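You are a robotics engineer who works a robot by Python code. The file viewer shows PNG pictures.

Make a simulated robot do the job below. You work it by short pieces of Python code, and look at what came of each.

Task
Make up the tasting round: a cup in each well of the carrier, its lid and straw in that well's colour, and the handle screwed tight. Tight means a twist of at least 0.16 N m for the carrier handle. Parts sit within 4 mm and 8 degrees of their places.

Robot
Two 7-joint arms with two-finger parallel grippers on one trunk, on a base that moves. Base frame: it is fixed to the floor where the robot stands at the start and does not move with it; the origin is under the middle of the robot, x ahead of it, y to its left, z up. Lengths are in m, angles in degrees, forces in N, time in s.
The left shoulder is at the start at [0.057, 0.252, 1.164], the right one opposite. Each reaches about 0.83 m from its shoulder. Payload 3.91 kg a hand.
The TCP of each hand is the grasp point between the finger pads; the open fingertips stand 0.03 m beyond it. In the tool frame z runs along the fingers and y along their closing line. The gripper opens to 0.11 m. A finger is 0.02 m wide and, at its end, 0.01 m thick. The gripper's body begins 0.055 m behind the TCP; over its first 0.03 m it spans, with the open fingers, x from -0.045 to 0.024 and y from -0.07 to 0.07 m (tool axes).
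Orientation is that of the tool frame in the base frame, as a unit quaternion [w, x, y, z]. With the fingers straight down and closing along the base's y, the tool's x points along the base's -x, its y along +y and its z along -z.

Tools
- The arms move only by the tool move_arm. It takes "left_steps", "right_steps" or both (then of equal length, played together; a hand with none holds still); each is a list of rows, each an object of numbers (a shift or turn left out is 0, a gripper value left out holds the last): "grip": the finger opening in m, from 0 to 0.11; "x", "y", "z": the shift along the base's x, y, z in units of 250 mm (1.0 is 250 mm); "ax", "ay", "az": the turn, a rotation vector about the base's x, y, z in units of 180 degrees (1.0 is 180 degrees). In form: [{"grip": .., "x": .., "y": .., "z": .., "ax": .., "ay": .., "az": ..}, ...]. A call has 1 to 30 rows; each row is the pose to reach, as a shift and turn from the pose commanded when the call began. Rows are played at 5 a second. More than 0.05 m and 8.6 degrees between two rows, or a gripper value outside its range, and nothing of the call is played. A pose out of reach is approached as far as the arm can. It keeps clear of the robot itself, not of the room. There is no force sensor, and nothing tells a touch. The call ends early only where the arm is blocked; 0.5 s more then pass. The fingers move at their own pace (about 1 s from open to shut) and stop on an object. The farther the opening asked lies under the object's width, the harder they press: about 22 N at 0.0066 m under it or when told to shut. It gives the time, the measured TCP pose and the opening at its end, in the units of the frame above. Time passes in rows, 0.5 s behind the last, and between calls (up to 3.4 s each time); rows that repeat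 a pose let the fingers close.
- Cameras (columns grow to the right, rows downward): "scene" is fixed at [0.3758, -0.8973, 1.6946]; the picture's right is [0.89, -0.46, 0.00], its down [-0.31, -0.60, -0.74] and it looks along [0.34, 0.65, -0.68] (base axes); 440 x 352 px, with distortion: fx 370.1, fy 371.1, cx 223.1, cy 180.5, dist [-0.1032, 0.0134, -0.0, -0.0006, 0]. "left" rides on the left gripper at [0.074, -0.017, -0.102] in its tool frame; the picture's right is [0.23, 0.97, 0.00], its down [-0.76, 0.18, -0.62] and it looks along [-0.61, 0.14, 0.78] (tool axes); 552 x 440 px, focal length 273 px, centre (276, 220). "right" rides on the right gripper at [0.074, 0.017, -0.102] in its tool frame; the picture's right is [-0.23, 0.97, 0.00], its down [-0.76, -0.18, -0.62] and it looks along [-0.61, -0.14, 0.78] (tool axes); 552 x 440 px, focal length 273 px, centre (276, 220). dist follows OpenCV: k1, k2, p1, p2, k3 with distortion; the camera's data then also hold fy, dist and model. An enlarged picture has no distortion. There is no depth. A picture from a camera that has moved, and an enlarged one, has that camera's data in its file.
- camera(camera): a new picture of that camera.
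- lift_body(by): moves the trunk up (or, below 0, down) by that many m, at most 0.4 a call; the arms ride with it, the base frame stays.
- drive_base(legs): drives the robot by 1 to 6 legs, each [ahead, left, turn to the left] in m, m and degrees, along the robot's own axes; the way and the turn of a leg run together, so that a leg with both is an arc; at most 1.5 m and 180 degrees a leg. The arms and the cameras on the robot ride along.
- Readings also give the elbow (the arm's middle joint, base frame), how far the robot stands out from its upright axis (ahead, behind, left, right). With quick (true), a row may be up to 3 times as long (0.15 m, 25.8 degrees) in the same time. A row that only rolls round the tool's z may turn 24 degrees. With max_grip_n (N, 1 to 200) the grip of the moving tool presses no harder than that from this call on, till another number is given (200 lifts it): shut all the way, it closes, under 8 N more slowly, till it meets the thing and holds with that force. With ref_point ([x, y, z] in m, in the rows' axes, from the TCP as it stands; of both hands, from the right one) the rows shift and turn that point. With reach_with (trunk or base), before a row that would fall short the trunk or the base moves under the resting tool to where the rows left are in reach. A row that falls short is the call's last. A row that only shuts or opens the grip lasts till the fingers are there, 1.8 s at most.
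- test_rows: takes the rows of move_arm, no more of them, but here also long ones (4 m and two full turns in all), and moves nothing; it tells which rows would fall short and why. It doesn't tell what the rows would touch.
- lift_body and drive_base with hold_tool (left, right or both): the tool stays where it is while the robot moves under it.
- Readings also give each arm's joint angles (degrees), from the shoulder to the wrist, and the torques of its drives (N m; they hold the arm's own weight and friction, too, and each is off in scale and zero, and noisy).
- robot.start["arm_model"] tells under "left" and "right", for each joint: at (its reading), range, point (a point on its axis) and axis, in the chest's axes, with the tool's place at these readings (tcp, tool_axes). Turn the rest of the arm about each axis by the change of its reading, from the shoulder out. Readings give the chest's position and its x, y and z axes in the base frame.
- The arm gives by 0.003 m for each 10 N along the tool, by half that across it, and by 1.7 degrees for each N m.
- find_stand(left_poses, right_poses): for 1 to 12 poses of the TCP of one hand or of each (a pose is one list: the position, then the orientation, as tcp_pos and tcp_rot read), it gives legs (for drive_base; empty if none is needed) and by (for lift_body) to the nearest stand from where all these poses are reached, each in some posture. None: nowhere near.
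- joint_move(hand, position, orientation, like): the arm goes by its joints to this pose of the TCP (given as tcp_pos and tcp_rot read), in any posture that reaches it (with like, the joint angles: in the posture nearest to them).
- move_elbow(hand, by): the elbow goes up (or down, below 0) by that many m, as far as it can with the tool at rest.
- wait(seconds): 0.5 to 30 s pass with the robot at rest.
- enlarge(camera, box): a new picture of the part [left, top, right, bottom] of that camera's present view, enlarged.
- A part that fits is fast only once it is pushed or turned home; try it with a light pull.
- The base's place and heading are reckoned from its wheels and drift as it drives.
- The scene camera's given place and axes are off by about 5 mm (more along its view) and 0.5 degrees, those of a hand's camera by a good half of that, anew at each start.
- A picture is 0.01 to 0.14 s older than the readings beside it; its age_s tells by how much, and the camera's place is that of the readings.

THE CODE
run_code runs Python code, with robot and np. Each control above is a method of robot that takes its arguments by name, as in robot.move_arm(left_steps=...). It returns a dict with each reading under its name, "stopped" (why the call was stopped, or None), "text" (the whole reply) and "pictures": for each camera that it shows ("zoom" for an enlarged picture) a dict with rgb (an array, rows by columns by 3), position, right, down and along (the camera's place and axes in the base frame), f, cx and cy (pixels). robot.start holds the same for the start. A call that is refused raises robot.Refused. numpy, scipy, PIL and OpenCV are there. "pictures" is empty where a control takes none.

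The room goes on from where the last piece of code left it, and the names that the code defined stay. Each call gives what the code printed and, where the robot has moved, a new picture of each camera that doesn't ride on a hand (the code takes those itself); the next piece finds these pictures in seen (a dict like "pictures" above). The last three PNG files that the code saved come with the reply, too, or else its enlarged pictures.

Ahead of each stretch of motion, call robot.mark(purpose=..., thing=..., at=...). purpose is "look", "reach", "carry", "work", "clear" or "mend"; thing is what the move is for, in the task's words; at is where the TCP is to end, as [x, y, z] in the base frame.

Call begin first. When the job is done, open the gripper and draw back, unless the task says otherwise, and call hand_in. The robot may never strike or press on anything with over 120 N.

Request:
begin()

```text
The code runs in /workdir/runs/start0.
clock: 0.0
left_tcp_pos: [0.4306, 0.0384, 1.1671]
left_tcp_rot: [0.0, 0.0, 1.0, -0.001]
left_width: 0.1101
left_joint angles: [132.5, 18.2, -79.1, 96.5, -70.1, 103.9, -97.5]
left_joint torques: [18.88, 0.61, 8.15, -2.14, 0.67, 0.31, 0.31]
left_elbow: [0.3648, 0.3285, 1.2733]
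right_tcp_pos: [0.2979, -0.3135, 1.2148]
right_tcp_rot: [0.001, 0.0, 1.0, 0.0]
right_width: 0.1101
right_joint angles: [22.2, 120.1, 38.3, 125.8, -44.7, 97.0, -130.2]
right_joint torques: [6.11, 9.4, 4.64, -3.52, 0.08, 0.18, 0.05]
right_elbow: [0.0845, -0.5316, 1.3426]
trunk travel left (down, up): [-0.425, 0.089]
robot x, y, heading: [-0.0029, -0.0007, -0.2]
stands out: [0.477, 0.28, 0.392, 0.61]
chest position: [0.0397, 0.0009, 1.1722]
chest axes: [[0.913, 0.0, -0.4079], [0.0, 1.0, 0.0], [0.4079, 0.0, 0.913]]
at 0 s; pictures: scene
```

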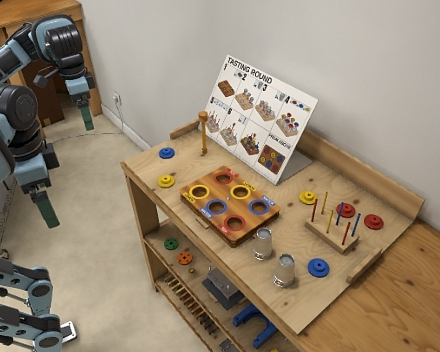

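```python
from PIL import Image
def save(p,name,scale=1):
    im=Image.fromarray(np.asarray(p['rgb']).astype(np.uint8))
    if scale!=1: im=im.resize((int(im.width*scale),int(im.height*scale)),Image.LANCZOS)
    im.save(name)
print(robot.start.keys())
print(robot.start['arm_model'])
r=robot.enlarge(camera='scene',box=[195,50,325,190])
print(r['text']); z=r['pictures']['zoom']; print({k:v for k,v in z.items() if k!='rgb'}, z['rgb'].shape)
save(z,'card.png',2)
r=robot.enlarge(camera='scene',box=[140,100,300,250]); save(r['pictures']['zoom'],'a.png',2)
r=robot.enlarge(camera='scene',box=[240,170,400,300]); save(r['pictures']['zoom'],'b.png',2)
```

```text
dict_keys(['stopped', 'text', 'clock', 'left_tcp_pos', 'left_tcp_rot', 'left_width', 'left_joint angles', 'left_joint torques', 'left_elbow', 'right_tcp_pos', 'right_tcp_rot', 'right_width', 'right_joint angles', 'right_joint torques', 'right_elbow', 'trunk travel left (down, up)', 'robot x, y, heading', 'stands out', 'chest position', 'chest axes', 'pictures', 'arm_model'])
{'left': {'at': [132.53, 18.18, -79.09, 96.47, -70.15, 103.92, -97.53], 'range': [[-66.0, 170.0], [-23.0, 147.0], [-147.0, 147.0], [2.0, 144.0], [-164.0, 164.0], [-115.0, 115.0], [-172.0, 172.0]], 'point': [[0.02, 0.182, 0.0], [0.02, 0.252, 0.0], [0.0899, 0.2831, 0.0641], [0.256, 0.3278, 0.2241], [0.279, 0.2394, 0.2712], [0.2828, 0.0384, 0.328], [0.3052, 0.0384, 0.2778]], 'axis': [[0.0, -1.0, 0.0], [-0.6759, 0.0, 0.737], [-0.7002, -0.312, -0.6422], [0.7072, -0.1799, -0.6837], [-0.0183, 0.9621, -0.272], [0.9049, 0.1316, 0.4047], [-0.4083, 0.0004, 0.9129]], 'slides': [False, False, False, False, False, False, False], 'tcp': [0.3604, 0.0384, 0.1545], 'tool_axes': [[-0.9129, -0.0006, -0.4083], [-0.0004, 1.0, -0.0006], [0.4083, -0.0004, -0.9129]]}, 'right':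 {'at': [22.19, 120.1, 38.34, 125.76, -44.75, 96.96, -130.2], 'range': [[-66.0, 170.0], [-23.0, 147.0], [-147.0, 147.0], [2.0, 144.0], [-164.0, 164.0], [-115.0, 115.0], [-172.0, 172.0]], 'point': [[0.02, -0.182, 0.0], [0.02, -0.252, 0.0], [0.0011, -0.3384, 0.0464], [-0.0273, -0.5306, 0.1783], [0.0299, -0.4717, 0.2401], [0.1418, -0.3133, 0.3179], [0.1642, -0.3133, 0.2677]], 'axis': [[0.0, -1.0, 0.0], [-0.926, 0.0, -0.3776], [-0.1894, -0.8651, 0.4644], [-0.8306, 0.3934, 0.3941], [0.5356, 0.758, 0.3722], [-0.6971, 0.6456, -0.3117], [0.4081, 0.0, -0.9129]], 'slides': [False, False, False, False, False, False, False], 'tcp': [0.2193, -0.3133, 0.1444], 'tool_axes': [[-0.9129, 0.0003, -0.4081], [0.0003, 1.0, 0.0001], [0.4081, 0.0, -0.9129]]}}
2.46 times; it has an f, cx and cy of its own
{'position': array([ 0.3758, -0.8973,  1.6946]), 'right': array([ 0.8893, -0.4573,  0.    ]), 'down': array([-0.3098, -0.6025, -0.7355]), 'along': array([ 0.3363,  0.6541, -0.6775]), 'f': 910.9, 'cx': 126.7, 'cy': 327.2, 'age_s': 0.099} (351, 440, 3)
at 0 s; pictures: card.png, a.png, b.png
```

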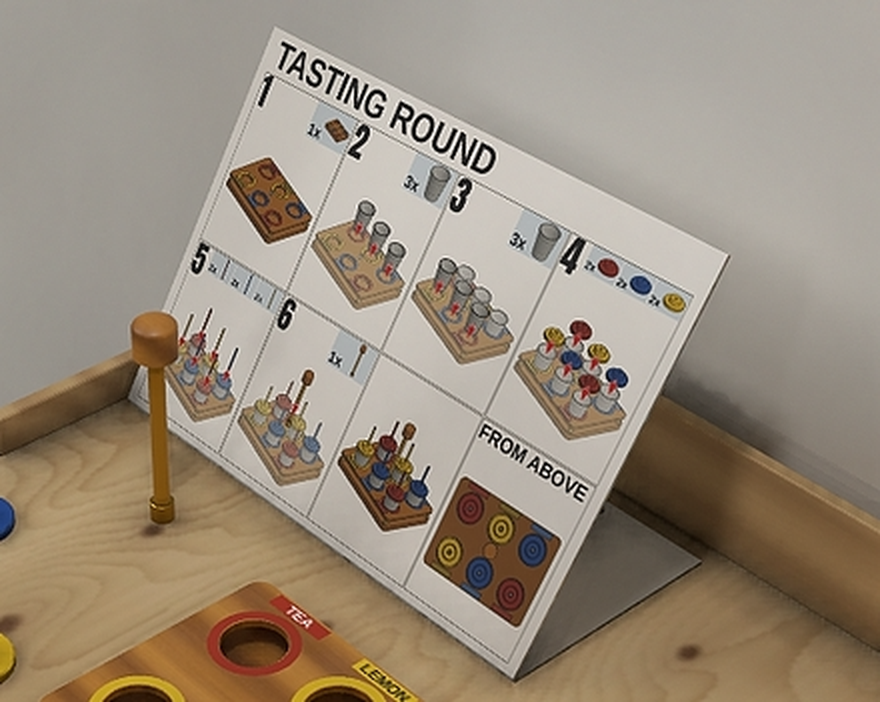

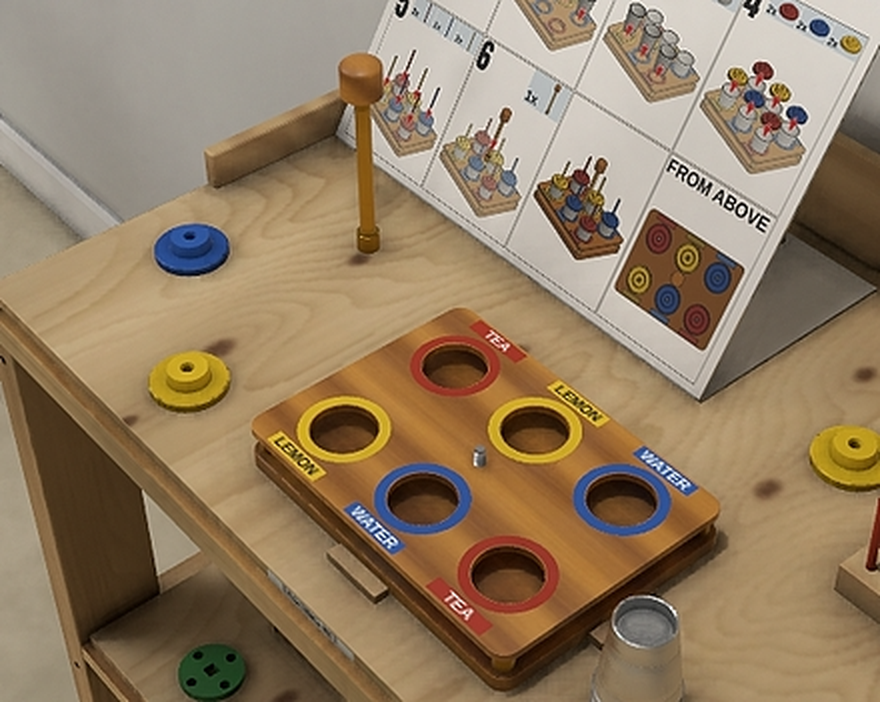

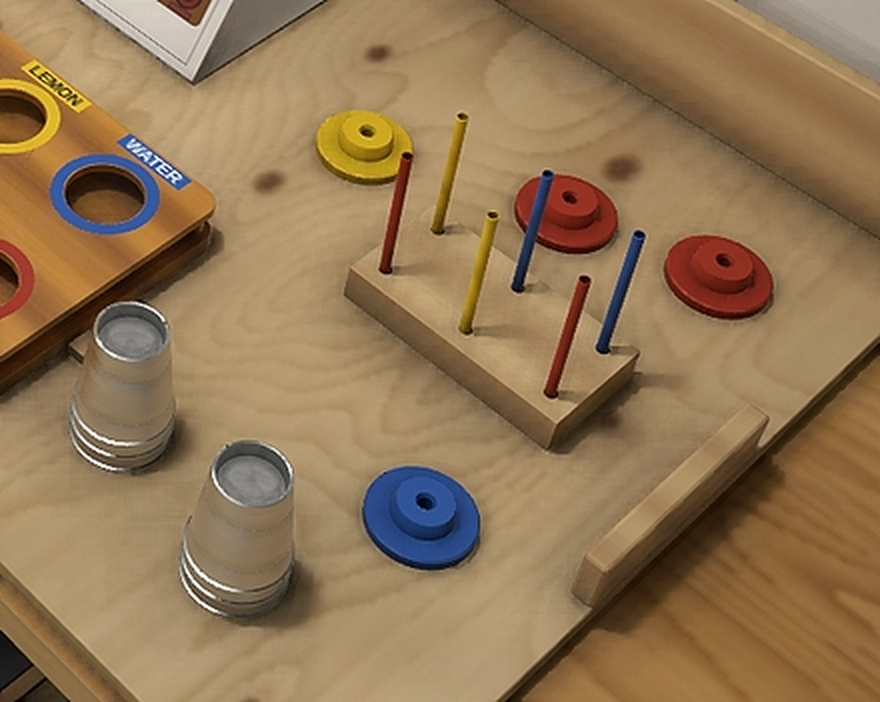

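```python
r=robot.enlarge(camera='scene',box=[240,220,314,294]); save(r['pictures']['zoom'],'a.png',2)
r=robot.enlarge(camera='scene',box=[205,60,279,119]); save(r['pictures']['zoom'],'b.png',2)
r=robot.enlarge(camera='scene',box=[250,75,324,134]); save(r['pictures']['zoom'],'c.png',2)
```

```text
at 0 s; pictures: a.png, b.png, c.png
```

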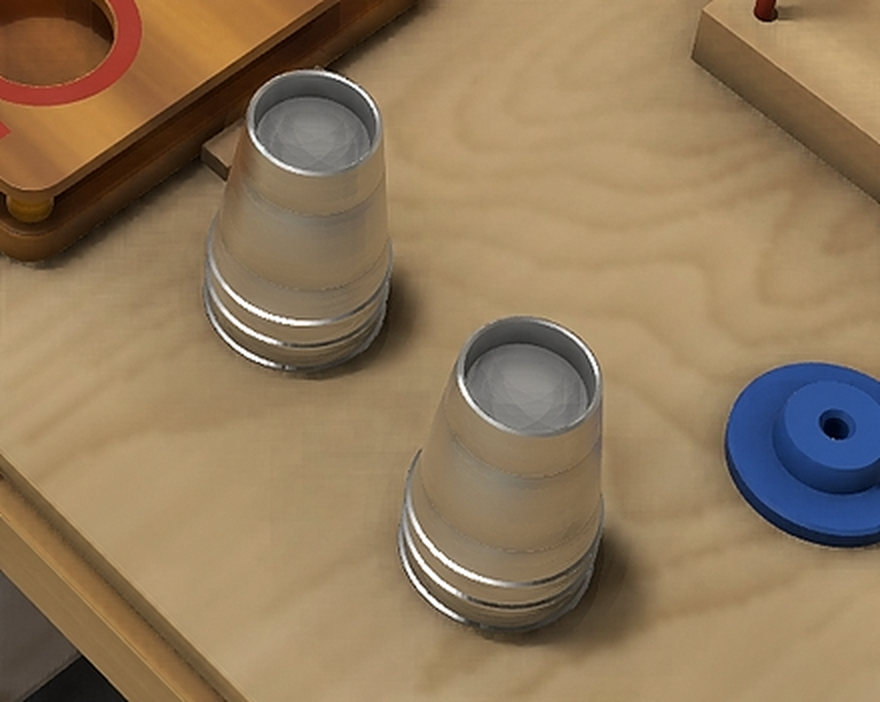

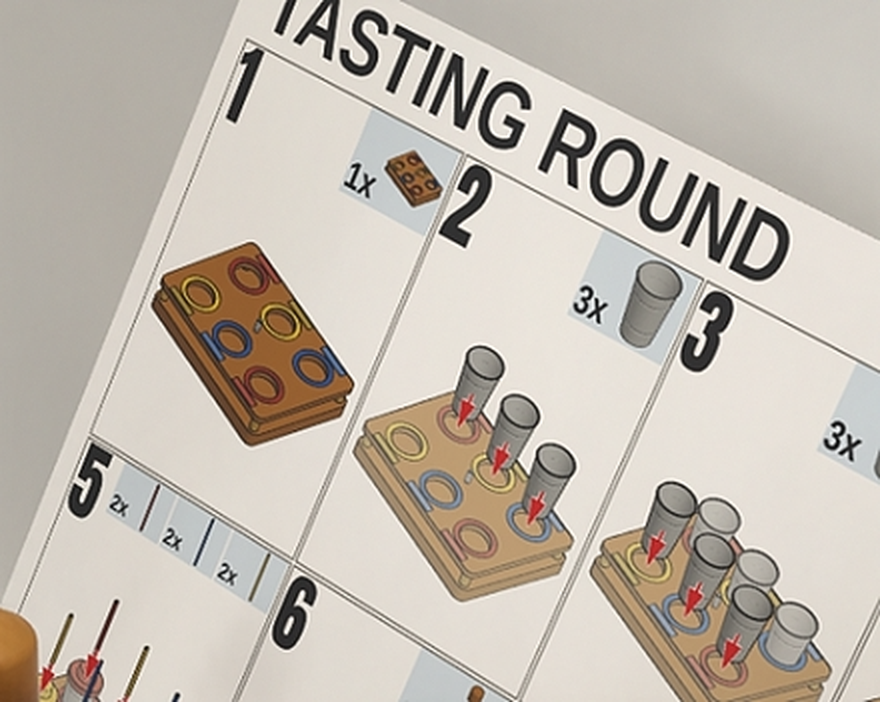

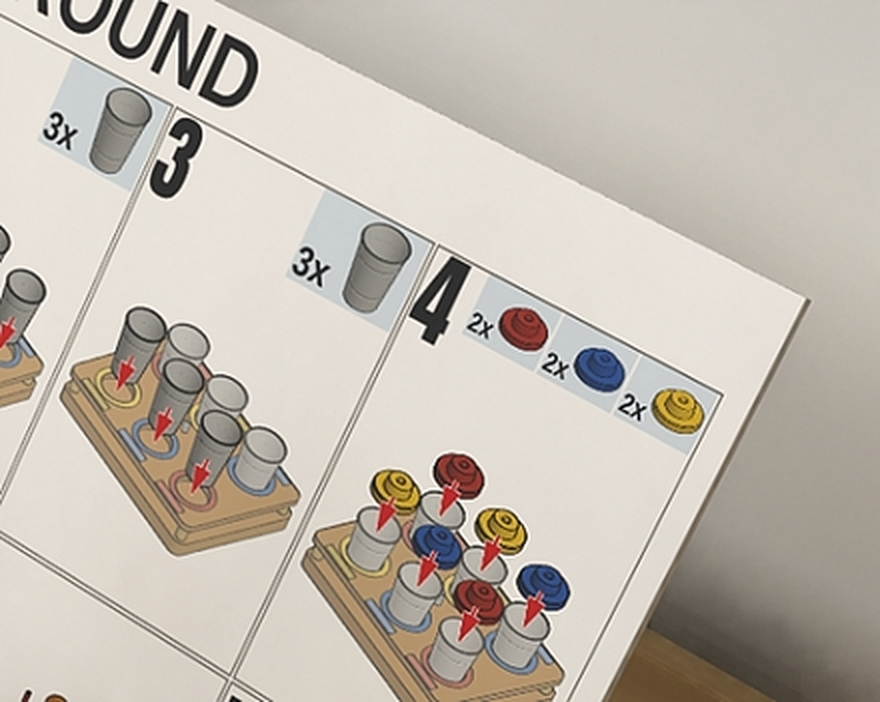

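```python
r=robot.enlarge(camera='scene',box=[190,100,264,159]); save(r['pictures']['zoom'],'a.png',2)
r=robot.camera(camera='left'); save(r['pictures']['left'],'b.png',2); print({k:v for k,v in r['pictures']['left'].items() if k!='rgb'})
r=robot.camera(camera='right'); save(r['pictures']['right'],'c.png',2); print({k:v for k,v in r['pictures']['right'].items() if k!='rgb'})
print({k:v for k,v in robot.start['pictures']['scene'].items() if k!='rgb'})
```

```text
{'position': array([0.3576, 0.0221, 1.269 ]), 'right': array([-2.294e-01,  9.733e-01, -2.000e-04]), 'down': array([0.761 , 0.1795, 0.6234]), 'along': array([ 0.6068,  0.143 , -0.7819]), 'f': 272.7, 'cx': 276.0, 'cy': 220.0, 'age_s': 0.049}
{'position': array([ 0.225 , -0.2957,  1.3172]), 'right': array([ 0.2277,  0.9738, -0.    ]), 'down': array([ 0.7616, -0.1781,  0.6231]), 'along': array([ 0.6068, -0.1419, -0.7821]), 'f': 272.7, 'cx': 276.0, 'cy': 220.0, 'age_s': 0.043}
{'position': array([ 0.3758, -0.8973,  1.6946]), 'right': array([ 0.8893, -0.4573,  0.    ]), 'down': array([-0.3098, -0.6025, -0.7355]), 'along': array([ 0.3363,  0.6541, -0.6775]), 'f': 370.1, 'cx': 223.1, 'cy': 180.5, 'fy': 371.1, 'dist': array([-0.1032,  0.0134, -0.    , -0.0006,  0.    ]), 'model': 'radial', 'age_s': 0.099}
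at 0 s; pictures: a.png, b.png, c.png
```

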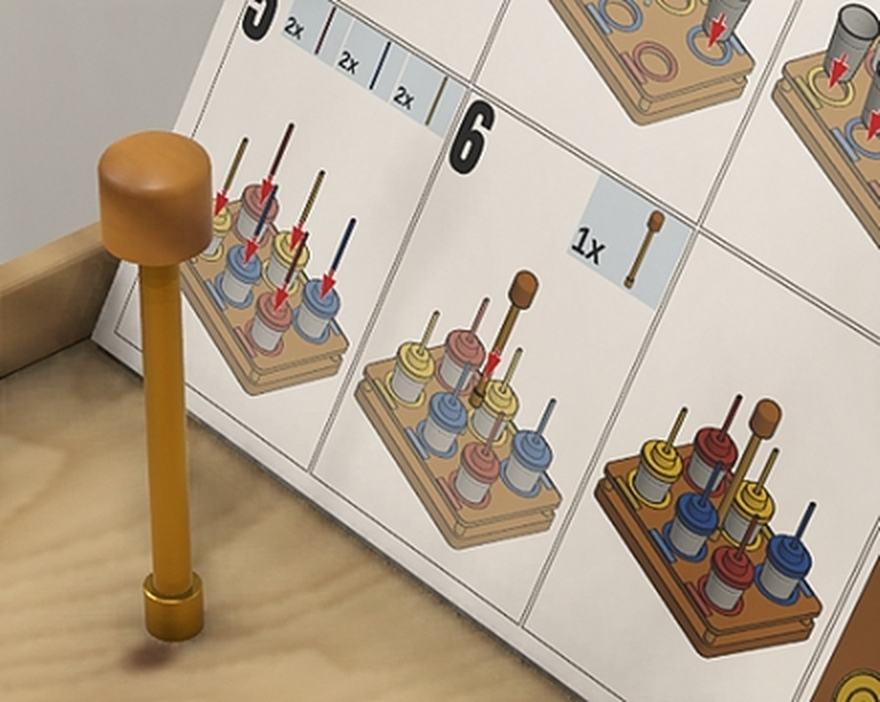

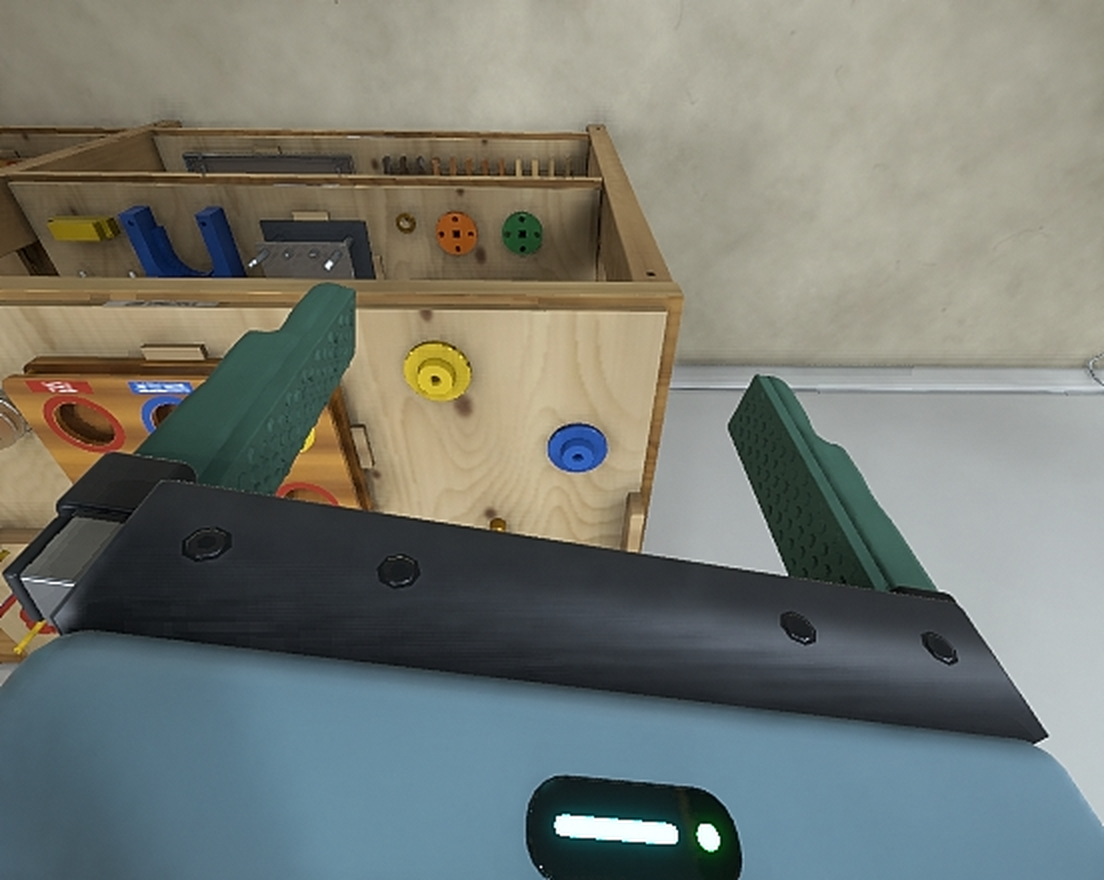

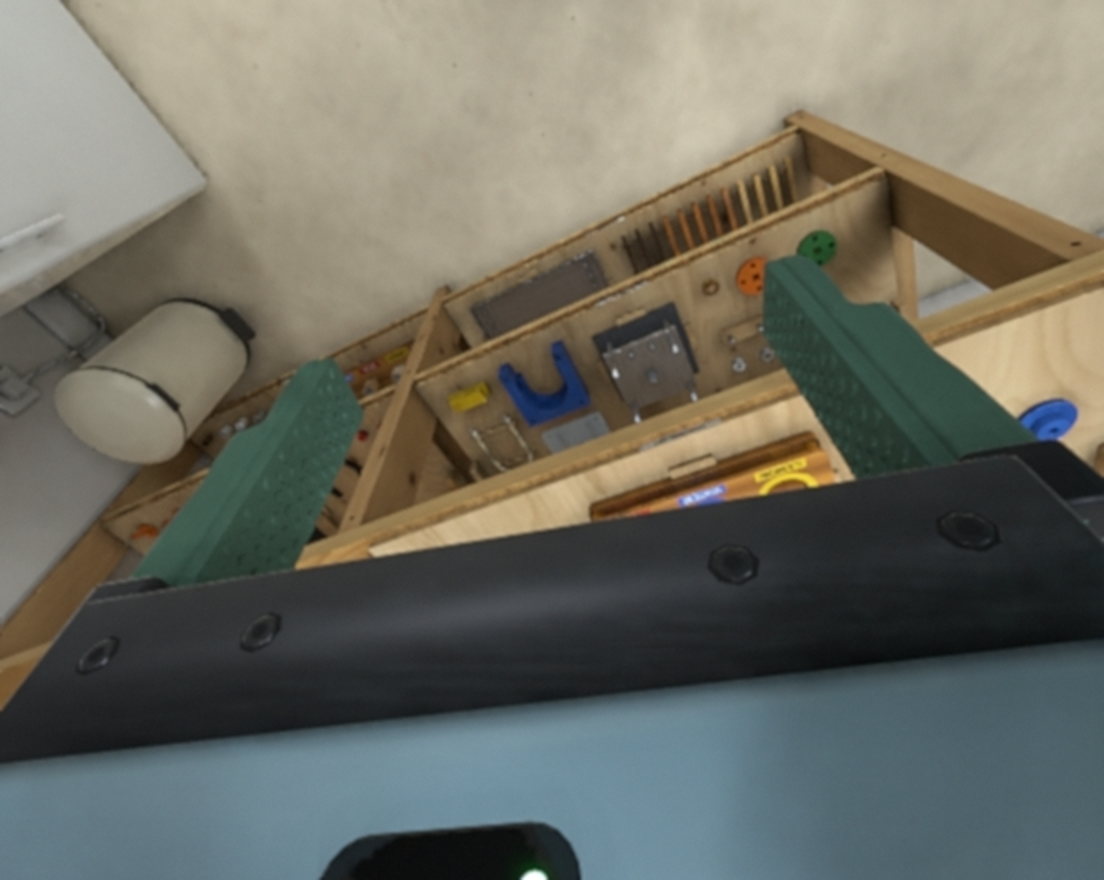

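```python
import cv2, pickle
from scipy.spatial.transform import Rotation as Rot
np.set_printoptions(precision=4,suppress=True,linewidth=150)
def ray(p,u,v):
    x=(u-p['cx'])/p['f']; y=(v-p['cy'])/p.get('fy',p['f'])
    if 'dist' in p and p['dist'] is not None:
        pt=cv2.undistortPoints(np.array([[[x,y]]],float),np.eye(3),np.array(p['dist'],float))[0,0]; x,y=pt
    d=np.array(p['along'])+x*np.array(p['right'])+y*np.array(p['down'])
    return np.array(p['position'],float), d/np.linalg.norm(d)
def onz(p,u,v,z):
    o,d=ray(p,u,v); return o+d*(z-o[2])/d[2]
def proj(p,P):
    P=np.atleast_2d(P)-np.array(p['position'])
    zc=P@np.array(p['along']); x=P@np.array(p['right'])/zc; y=P@np.array(p['down'])/zc
    if 'dist' in p and p['dist'] is not None:
        k1,k2,p1,p2,k3=p['dist']; r2=x*x+y*y; k=1+k1*r2+k2*r2**2+k3*r2**3
        x,y=x*k+2*p1*x*y+p2*(r2+2*x*x), y*k+p1*(r2+2*y*y)+2*p2*x*y
    return np.stack([p['cx']+p['f']*x,p['cy']+p.get('fy',p['f'])*y],-1)
def tri(rays):
    A=np.zeros((3,3));b=np.zeros(3)
    for o,d in rays:
        M=np.eye(3)-np.outer(d,d);A+=M;b+=M@o
    P=np.linalg.solve(A,b)
    return P,[float(np.linalg.norm((np.eye(3)-np.outer(d,d))@(P-o))) for o,d in rays]
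def zoom(cam,box):
    return robot.enlarge(camera=cam,box=[int(round(b)) for b in box])['pictures']['zoom']
Z={}
Z['s_lids']=zoom('scene',[140,135,214,194]); save(Z['s_lids'],'a.png',2)
Z['l_lids']=zoom('left',[190,150,320,254]); save(Z['l_lids'],'b.png',2)
Z['l_car']=zoom('left',[0,150,130,254]); save(Z['l_car'],'c.png',2)
for k in Z: print(k,Z[k]['rgb'].shape,Z[k]['f'],Z[k]['cx'],Z[k]['cy'])
```

```text
s_lids (351, 440, 3) 2184.0 493.5 270.0
l_lids (440, 552, 3) 1153.7 364.8 296.2
l_car (440, 552, 3) 1153.7 1167.7 296.2
at 0 s; pictures: a.png, b.png, c.png
```

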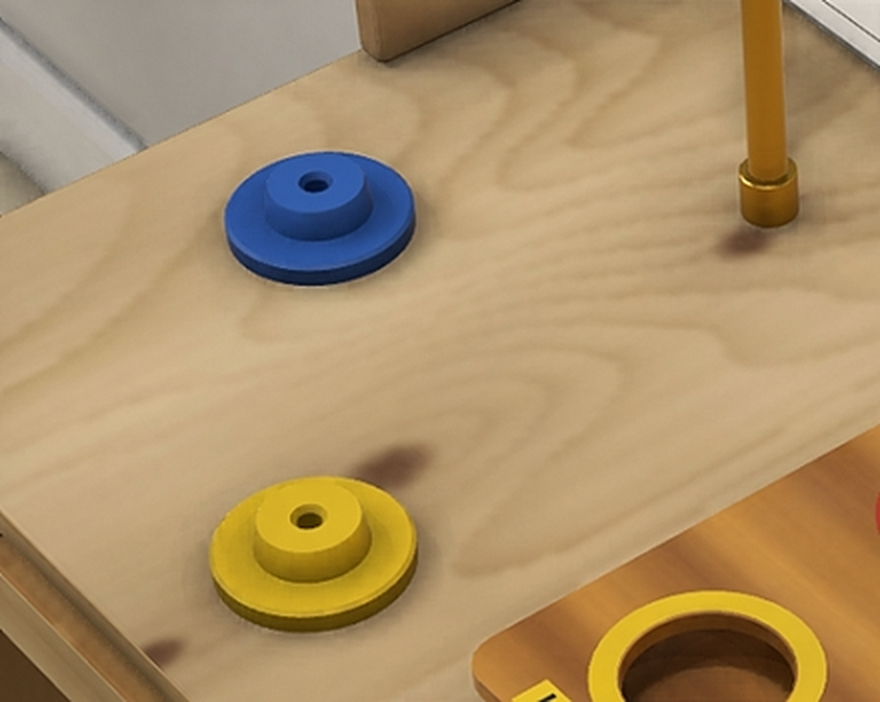

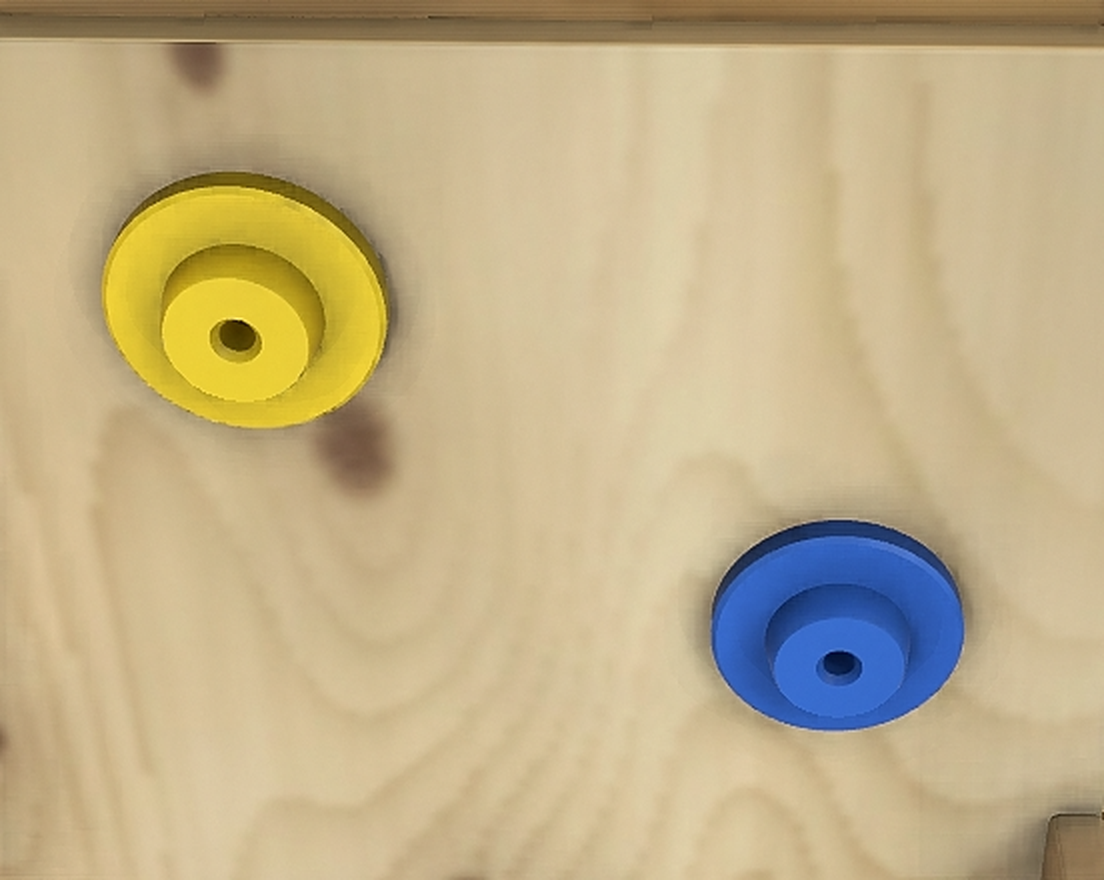

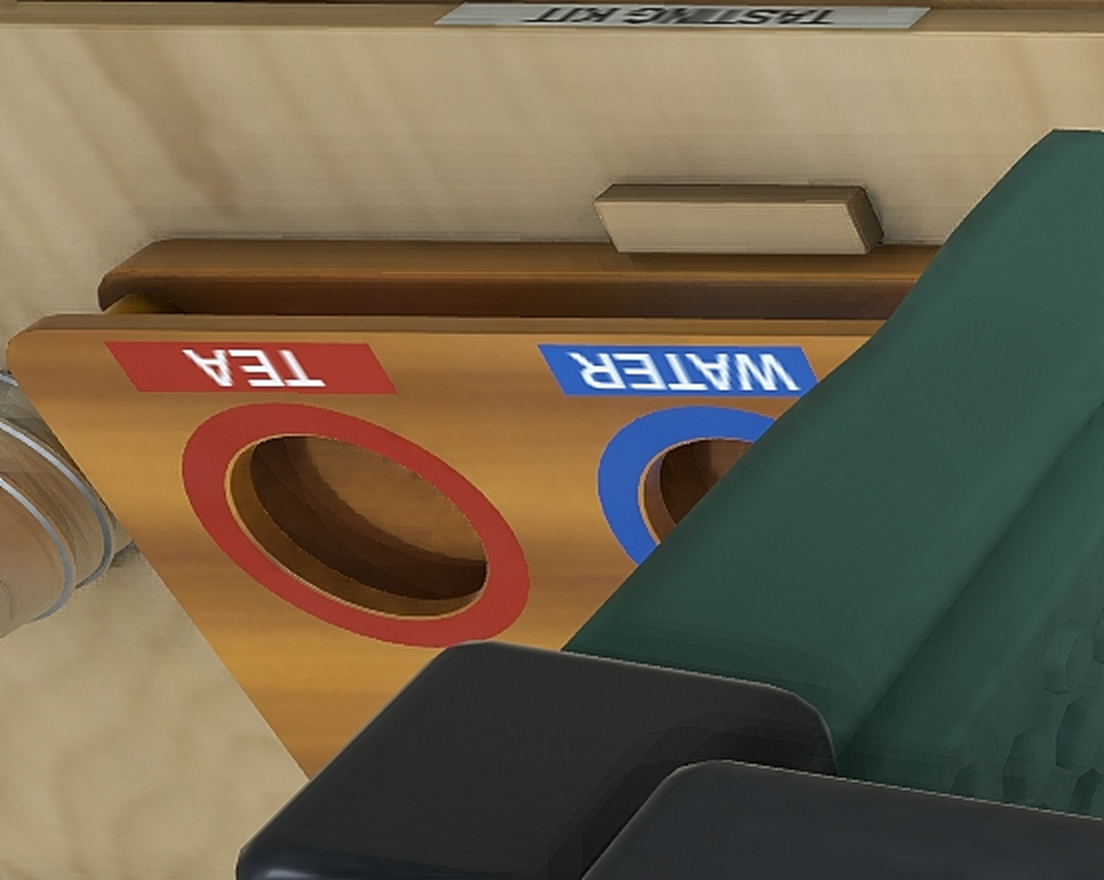

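```python
def R2(k,u,v): return ray(Z[k],u/2-0.25,v/2-0.25)
def R2b(k,u,v): return ray(Z[k],u/2,v/2)
for name,a,b in [('yel hole',(308,516),(236,340)),('blue hole',(315,182),(839,668)),('knot',(392,466),(356,450))]:
    print(name,tri([R2b('s_lids',*a),R2b('l_lids',*b)]))
Z['s_car1']=zoom('scene',[175,160,249,219]); save(Z['s_car1'],'a.png',2)
Z['s_car2']=zoom('scene',[210,190,284,249]); save(Z['s_car2'],'b.png',2)
Z['s_str']=zoom('scene',[295,185,385,257]); save(Z['s_str'],'c.png',2)
```

```text
yel hole (array([ 0.6179, -0.0168,  0.8812]), [0.0008245162765029611, 0.0008245162765029754])
blue hole (array([0.6719, 0.1208, 0.8829]), [0.0003979255631432745, 0.00039792556314307995])
knot (array([0.6511, 0.0094, 0.8651]), [0.0003824837763607385, 0.000382483776360629])
at 0 s; pictures: a.png, b.png, c.png
```

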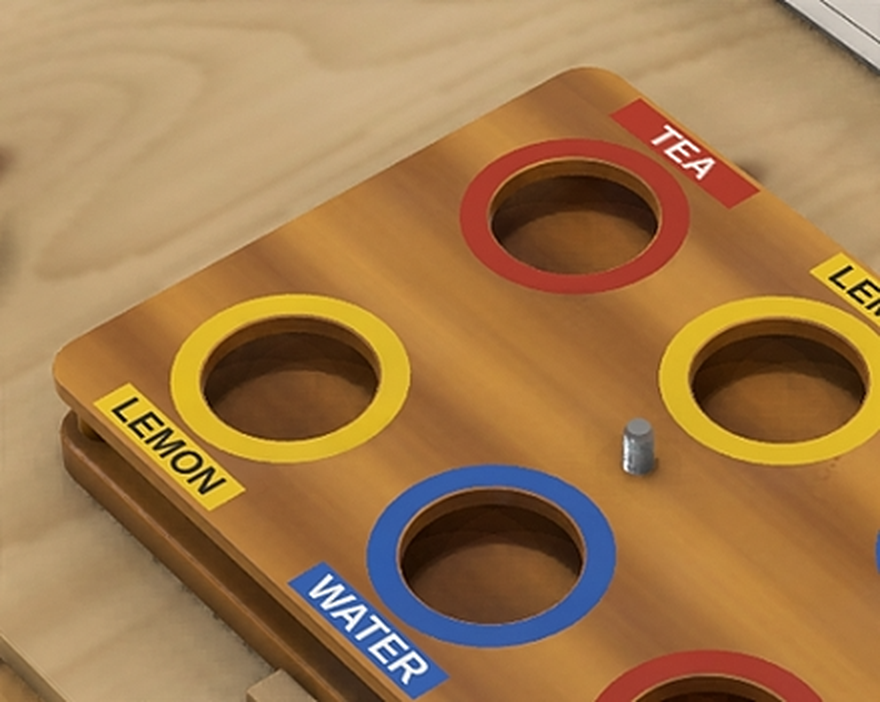

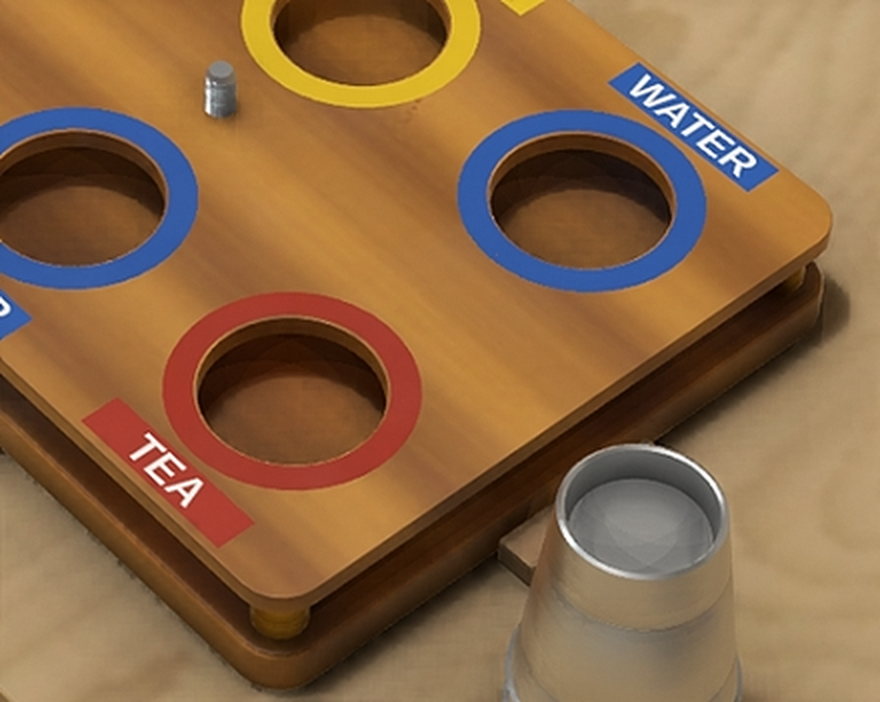

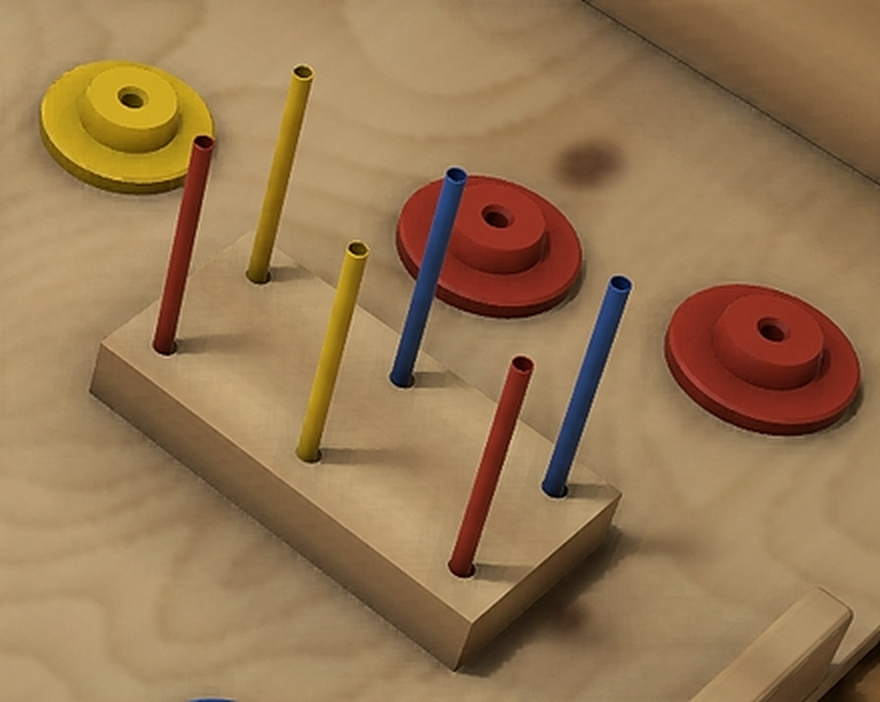

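```python
print('red well',tri([R2b('s_car2',292,391),R2b('l_car',356,525)]))
print('TEA label corners',tri([R2b('s_car2',82,419),R2b('l_car',375,344)]),tri([R2b('s_car2',222,547),R2b('l_car',105,341)]))
def O(k,u,v,z): return onz(Z[k],u/2,v/2,z)
zc=0.90
for n,k,u,v in [('far red','s_car1',574,216),('near yel','s_car1',290,377),('far yel','s_car1',780,380),('near blue','s_car1',491,555),('far blue','s_car2',582,201),('near red','s_car2',292,391),('stud base','s_car1',638,466)]:
    print(n,O(k,u,v,zc))
print('ring outer',np.linalg.norm(O('s_car2',162,391,zc)-O('s_car2',422,391,zc)),'inner',np.linalg.norm(O('s_car2',195,391,zc)-O('s_car2',390,391,zc)))
Z['s_cups']=zoom('scene',[240,220,314,294]); 
Z['s_han']=zoom('scene',[170,105,244,164]); save(Z['s_han'],'a.png',2)
Z['s_cup1']=zoom('scene',[242,225,286,260]); save(Z['s_cup1'],'b.png',2)
Z['s_cup2']=zoom('scene',[262,252,306,288]); save(Z['s_cup2'],'c.png',2)
for n,u,v in [('yel',132,97),('red1',497,216),('red2',771,329)]: print('lid',n,O('s_str',u,v,0.882))
print('lid dia',np.linalg.norm(O('s_lids',209,550,0.872)-O('s_lids',418,550,0.872)),'knob',np.linalg.norm(O('s_lids',256,516,0.882)-O('s_lids',362,516,0.882)),'hole',np.linalg.norm(O('s_lids',290,516,0.882)-O('s_lids',326,516,0.882)))
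```

```text
red well (array([ 0.7194, -0.301 ,  0.8982]), [0.00029710787136329344, 0.0002971078713632559])
TEA label corners (array([ 0.6715, -0.2853,  0.8978]), [0.0007017942772599721, 0.0007017942772597131]) (array([ 0.6827, -0.3348,  0.8979]), [0.00044108308314447437, 0.00044108308314456376])
far red [ 0.7757 -0.1206  0.9   ]
near yel [ 0.6822 -0.142   0.9   ]
far yel [ 0.7943 -0.2009  0.9   ]
near blue [ 0.7003 -0.2222  0.9   ]
far blue [ 0.812  -0.2811  0.9   ]
near red [ 0.7183 -0.3026  0.9   ]
stud base [ 0.7471 -0.2116  0.9   ]
ring outer 0.061914177593640325 inner 0.04643563319523003
lid yel [ 0.9878 -0.294   0.882 ]
lid red1 [ 1.0589 -0.3913  0.882 ]
lid red2 [ 1.102  -0.4674  0.882 ]
lid dia 0.057950901234687255 knob 0.02928088520804126 hole 0.009944451580089487
at 0 s; pictures: a.png, b.png, c.png
```

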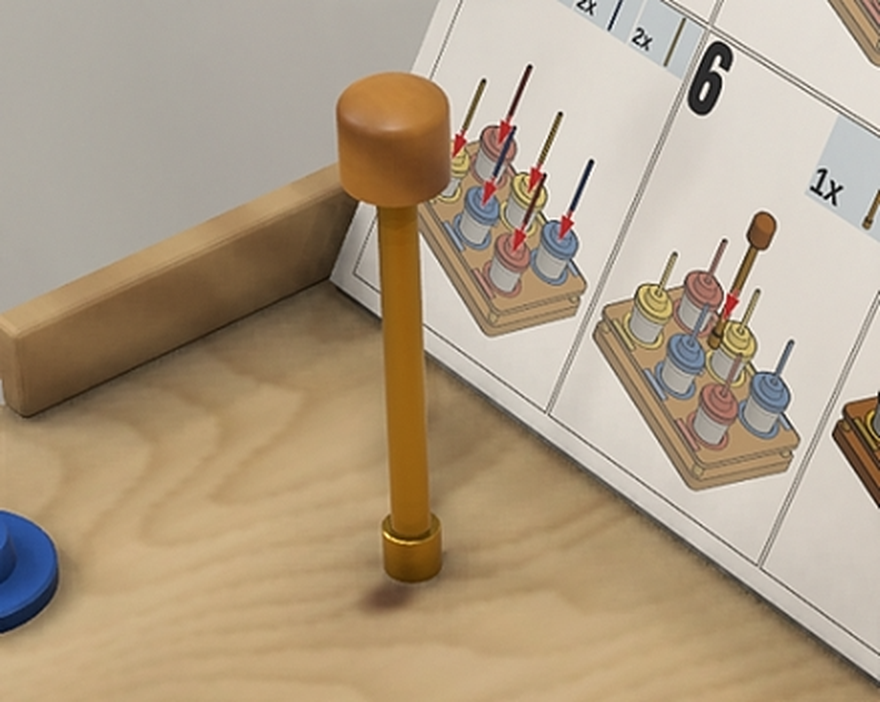

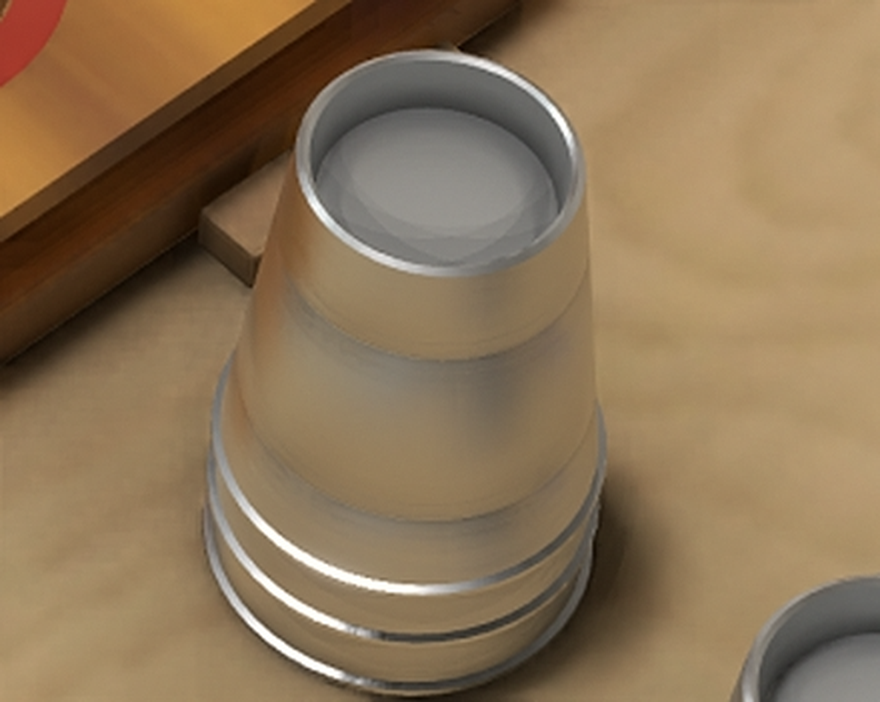

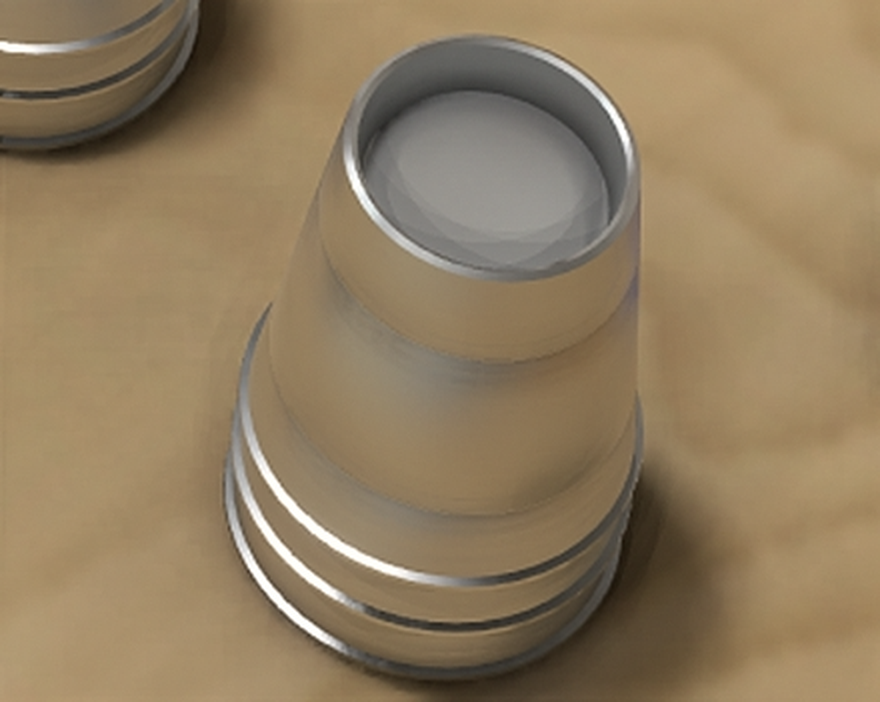

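```python
from scipy.optimize import least_squares
def circ(c,r,n=72,axis=(0,0,1)):
    a=np.array(axis,float);a/=np.linalg.norm(a)
    e1=np.cross(a,[0,1,0]) if abs(a[1])<0.9 else np.cross(a,[1,0,0]);e1/=np.linalg.norm(e1);e2=np.cross(a,e1)
    t=np.linspace(0,2*np.pi,n)
    return np.array(c)+r*(np.outer(np.cos(t),e1)+np.outer(np.sin(t),e2))
def fitcirc(p,pts,z,s=2):
    P=np.array([onz(p,u/s,v/s,z) for u,v in pts])
    f=lambda x: np.hypot(P[:,0]-x[0],P[:,1]-x[1])-x[2]
    r=least_squares(f,[P[:,0].mean(),P[:,1].mean(),0.02]); return r.x,np.abs(r.fun).max()
def overlay(p,curves,name,s=2,pts=None):
    im=cv2.resize(np.asarray(p['rgb']).astype(np.uint8),None,fx=s,fy=s,interpolation=cv2.INTER_CUBIC)
    for c in curves:
        q=proj(p,c)*s
        cv2.polylines(im,[np.round(q*16).astype(np.int32)],False,(0,255,0),1,cv2.LINE_AA,4)
    if pts is not None:
        for q in proj(p,np.array(pts))*s: cv2.drawMarker(im,(int(round(q[0])),int(round(q[1]))),(255,0,255),cv2.MARKER_CROSS,14,1)
    Image.fromarray(im).save(name)
top1=[(295,160),(441,48),(586,175),(450,277),(340,80),(545,85),(555,243),(335,232)]
rim1a=[(212,430),(240,514),(320,575),(420,596),(520,572),(590,505),(606,440),(225,370)]
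rim1c=[(203,510),(230,606),(310,671),(410,695),(510,671),(580,600)]
rim1b=[(206,470),(240,563),(320,622),(415,642),(510,620),(580,555)]
for z in [0.864,0.866,0.868]: print('rim c',z,fitcirc(Z['s_cup1'],rim1c,z))
for z in [0.872,0.875,0.878]: print('rim b',z,fitcirc(Z['s_cup1'],rim1b,z))
for z in [0.88,0.885,0.89]: print('rim a',z,fitcirc(Z['s_cup1'],rim1a,z))
for z in [0.94,0.95,0.955,0.96]: print('top',z,fitcirc(Z['s_cup1'],top1,z))
top2=[(342,150),(480,33),(641,180),(510,282),(380,65),(590,80),(610,245),(390,230)]
rim2c=[(223,480),(250,580),(340,655),(450,680),(550,650),(610,580)]
rim2a=[(237,400),(270,495),(360,565),(470,588),(570,555),(635,480),(643,430),(255,330)]
for z in [0.864,0.866,0.868]: print('2 rim c',z,fitcirc(Z['s_cup2'],rim2c,z))
for z in [0.88,0.885,0.89]: print('2 rim a',z,fitcirc(Z['s_cup2'],rim2a,z))
for z in [0.94,0.95,0.955,0.96]: print('2 top',z,fitcirc(Z['s_cup2'],top2,z))
print('handle base',O('s_han',412,562,0.864), 'dia',np.linalg.norm(O('s_han',383,562,0.864)-O('s_han',442,562,0.864)))
for z in [1.0,1.01,1.02,1.03]: print(z,O('s_han',393,107,z),np.linalg.norm(O('s_han',336,115,z)-O('s_han',451,115,z)))
```

```text
rim c 0.864 (array([ 0.7511, -0.4008,  0.0268]), np.float64(0.00012357791100012921))
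rim c 0.866 (array([ 0.7502, -0.402 ,  0.0268]), np.float64(0.00012328034799685))
rim c 0.868 (array([ 0.7493, -0.4032,  0.0267]), np.float64(0.0001229827849745166))
rim b 0.872 (array([ 0.7525, -0.3984,  0.0267]), np.float64(6.892396216294852e-05))
rim b 0.875 (array([ 0.7511, -0.4002,  0.0266]), np.float64(6.867259832255002e-05))
rim b 0.878 (array([ 0.7497, -0.402 ,  0.0265]), np.float64(6.842123449629992e-05))
rim a 0.88 (array([ 0.7538, -0.397 ,  0.0269]), np.float64(0.00035772784398695537))
rim a 0.885 (array([ 0.7515, -0.4001,  0.0267]), np.float64(0.0003555321164673865))
rim a 0.89 (array([ 0.7492, -0.4031,  0.0266]), np.float64(0.0003533363890287321))
top 0.94 (array([ 0.7536, -0.398 ,  0.0192]), np.float64(0.0005272745954686027))
top 0.95 (array([ 0.7486, -0.4046,  0.0189]), np.float64(0.0005202871242988502))
top 0.955 (array([ 0.7461, -0.4079,  0.0188]), np.float64(0.0005167933887384804))
top 0.96 (array([ 0.7436, -0.4112,  0.0187]), np.float64(0.0005132996531200668))
2 rim c 0.864 (array([ 0.756 , -0.4986,  0.0268]), np.float64(0.00018974342156033788))
2 rim c 0.866 (array([ 0.755 , -0.4995,  0.0267]), np.float64(0.0001892865387848365))
2 rim c 0.868 (array([ 0.7541, -0.5005,  0.0267]), np.float64(0.000188829656005942))
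2 rim a 0.88 (array([ 0.759 , -0.4954,  0.027 ]), np.float64(0.0005045518103575716))
2 rim a 0.885 (array([ 0.7566, -0.4979,  0.0269]), np.float64(0.0005014548803447781))
2 rim a 0.89 (array([ 0.7543, -0.5003,  0.0267]), np.float64(0.000498357950279877))
2 top 0.94 (array([ 0.7585, -0.4963,  0.019 ]), np.float64(0.0005702411902229684))
2 top 0.95 (array([ 0.7534, -0.5016,  0.0187]), np.float64(0.0005626843240988562))
2 top 0.955 (array([ 0.7509, -0.5042,  0.0186]), np.float64(0.0005589058910021802))
2 top 0.96 (array([ 0.7483, -0.5069,  0.0185]), np.float64(0.000555127457947082))
handle base [0.7974 0.0692 0.864 ] dia 0.01803507243896493
1.0 [0.814  0.1069 1.    ] 0.03344378635287096
1.01 [0.8077 0.0925 1.01  ] 0.03296230368150812
1.02 [0.8014 0.078  1.02  ] 0.03248082101014508
1.03 [0.7951 0.0635 1.03  ] 0.03199933833878219
at 0 s; pictures: none, as the robot has not moved
```

```python
TH=np.radians(12.7); U=np.array([np.cos(TH),np.sin(TH),0]); V=np.array([-np.sin(TH),np.cos(TH),0]); UP=np.array([0,0,1.])
def uv(P): P=np.array(P); return np.array([P@U,P@V,P[2]])
ZT=0.865
Z['card']=zoom('scene',[195,50,325,190])
print('card BL',uv(O('s_han',330,280,ZT)),'BR',uv(O('card',514,680,ZT)),'back foot',uv(O('card',700,564,ZT)))
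BR=uv(O('card',514,680,ZT)); 
o,d=R2b('card',727,257); t=(BR[1]-o@V)/(d@V); print('card TR',uv(o+t*d))
BL=uv(O('s_han',330,280,ZT)); o,d=R2b('card',275,27); t=(BL[1]-o@V)/(d@V); print('card TL',uv(o+t*d))
S=robot.start['pictures']['scene']
for n,u,v in [('table NL',121,163),('table NR',299,334),('far R',418,221),('blue lid R',318.5,265)]: print(n,uv(onz(S,u,v,ZT if 'lid' not in n else .882)),onz(S,u,v,ZT if 'lid' not in n else .882))
# straw block
print('block bottom corner',O('s_str',456,671,ZT),O('s_str',90,392,ZT))
for z in [0.88,0.885,0.89]: print(z,O('s_str',472,624,z),O('s_str',101,344,z))
STR={'r1':((165,347),(203,143)),'y1':((258,276),(303,72)),'y2':((309,455),(358,248)),'b1':((401,380),(456,175)),'r2':((461,569),(522,364)),'b2':((555,489),(620,284))}
for k,(a,b) in STR.items():
    A=O('s_str',*a,0.885); o,d=R2b('s_str',*b); t=((A-o)[:2]@d[:2])/(d[:2]@d[:2]); print(k,A,uv(A),o+t*d)
print('straw dia',np.linalg.norm(O('s_str',511,364,0.96)-O('s_str',533,364,0.96)))
save(zoom('scene',[0,180,215,352]),'a.png',2)
save(zoom('right',[280,170,480,330]),'b.png',2)
```

```text
card BL [0.8635 0.0272 0.865 ] BR [ 0.8634 -0.397   0.865 ] back foot [ 1.0513 -0.398   0.865 ]
card TR [ 1.0107 -0.397   1.1267]
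card TL [1.014  0.0272 1.1264]
table NL [0.53   0.0326 0.865 ] [0.5098 0.1483 0.865 ]
table NR [ 0.546  -0.7822  0.865 ] [ 0.7046 -0.643   0.865 ]
far R [ 1.0858 -0.787   0.865 ] [ 1.2323 -0.529   0.865 ]
blue lid R [ 0.718  -0.6925  0.882 ] [ 0.8526 -0.5177  0.882 ]
block bottom corner [ 0.9406 -0.5148  0.865 ] [ 0.9097 -0.3809  0.865 ]
0.88 [ 0.9454 -0.5111  0.88  ] [ 0.9147 -0.376   0.88  ]
0.885 [ 0.9419 -0.5135  0.885 ] [ 0.9114 -0.3792  0.885 ]
0.89 [ 0.9384 -0.5159  0.89  ] [ 0.9081 -0.3824  0.89  ]
r1 [ 0.9282 -0.3892  0.885 ] [ 0.8199 -0.5838  0.885 ] [ 0.9258 -0.3867  0.9734]
y1 [ 0.9722 -0.3789  0.885 ] [ 0.8651 -0.5833  0.885 ] [ 0.9704 -0.3767  0.9736]
y2 [ 0.9402 -0.4432  0.885 ] [ 0.8198 -0.6391  0.885 ] [ 0.9381 -0.4406  0.9744]
b1 [ 0.984  -0.4328  0.885 ] [ 0.8648 -0.6386  0.885 ] [ 0.9822 -0.4306  0.9738]
r2 [ 0.9522 -0.4969  0.885 ] [ 0.8197 -0.6941  0.885 ] [ 0.9505 -0.4944  0.9737]
b2 [ 0.9967 -0.4867  0.885 ] [ 0.8653 -0.6939  0.885 ] [ 0.9949 -0.4841  0.9735]
straw dia 0.006112708368567626
at 0 s; pictures: a.png, b.png
```

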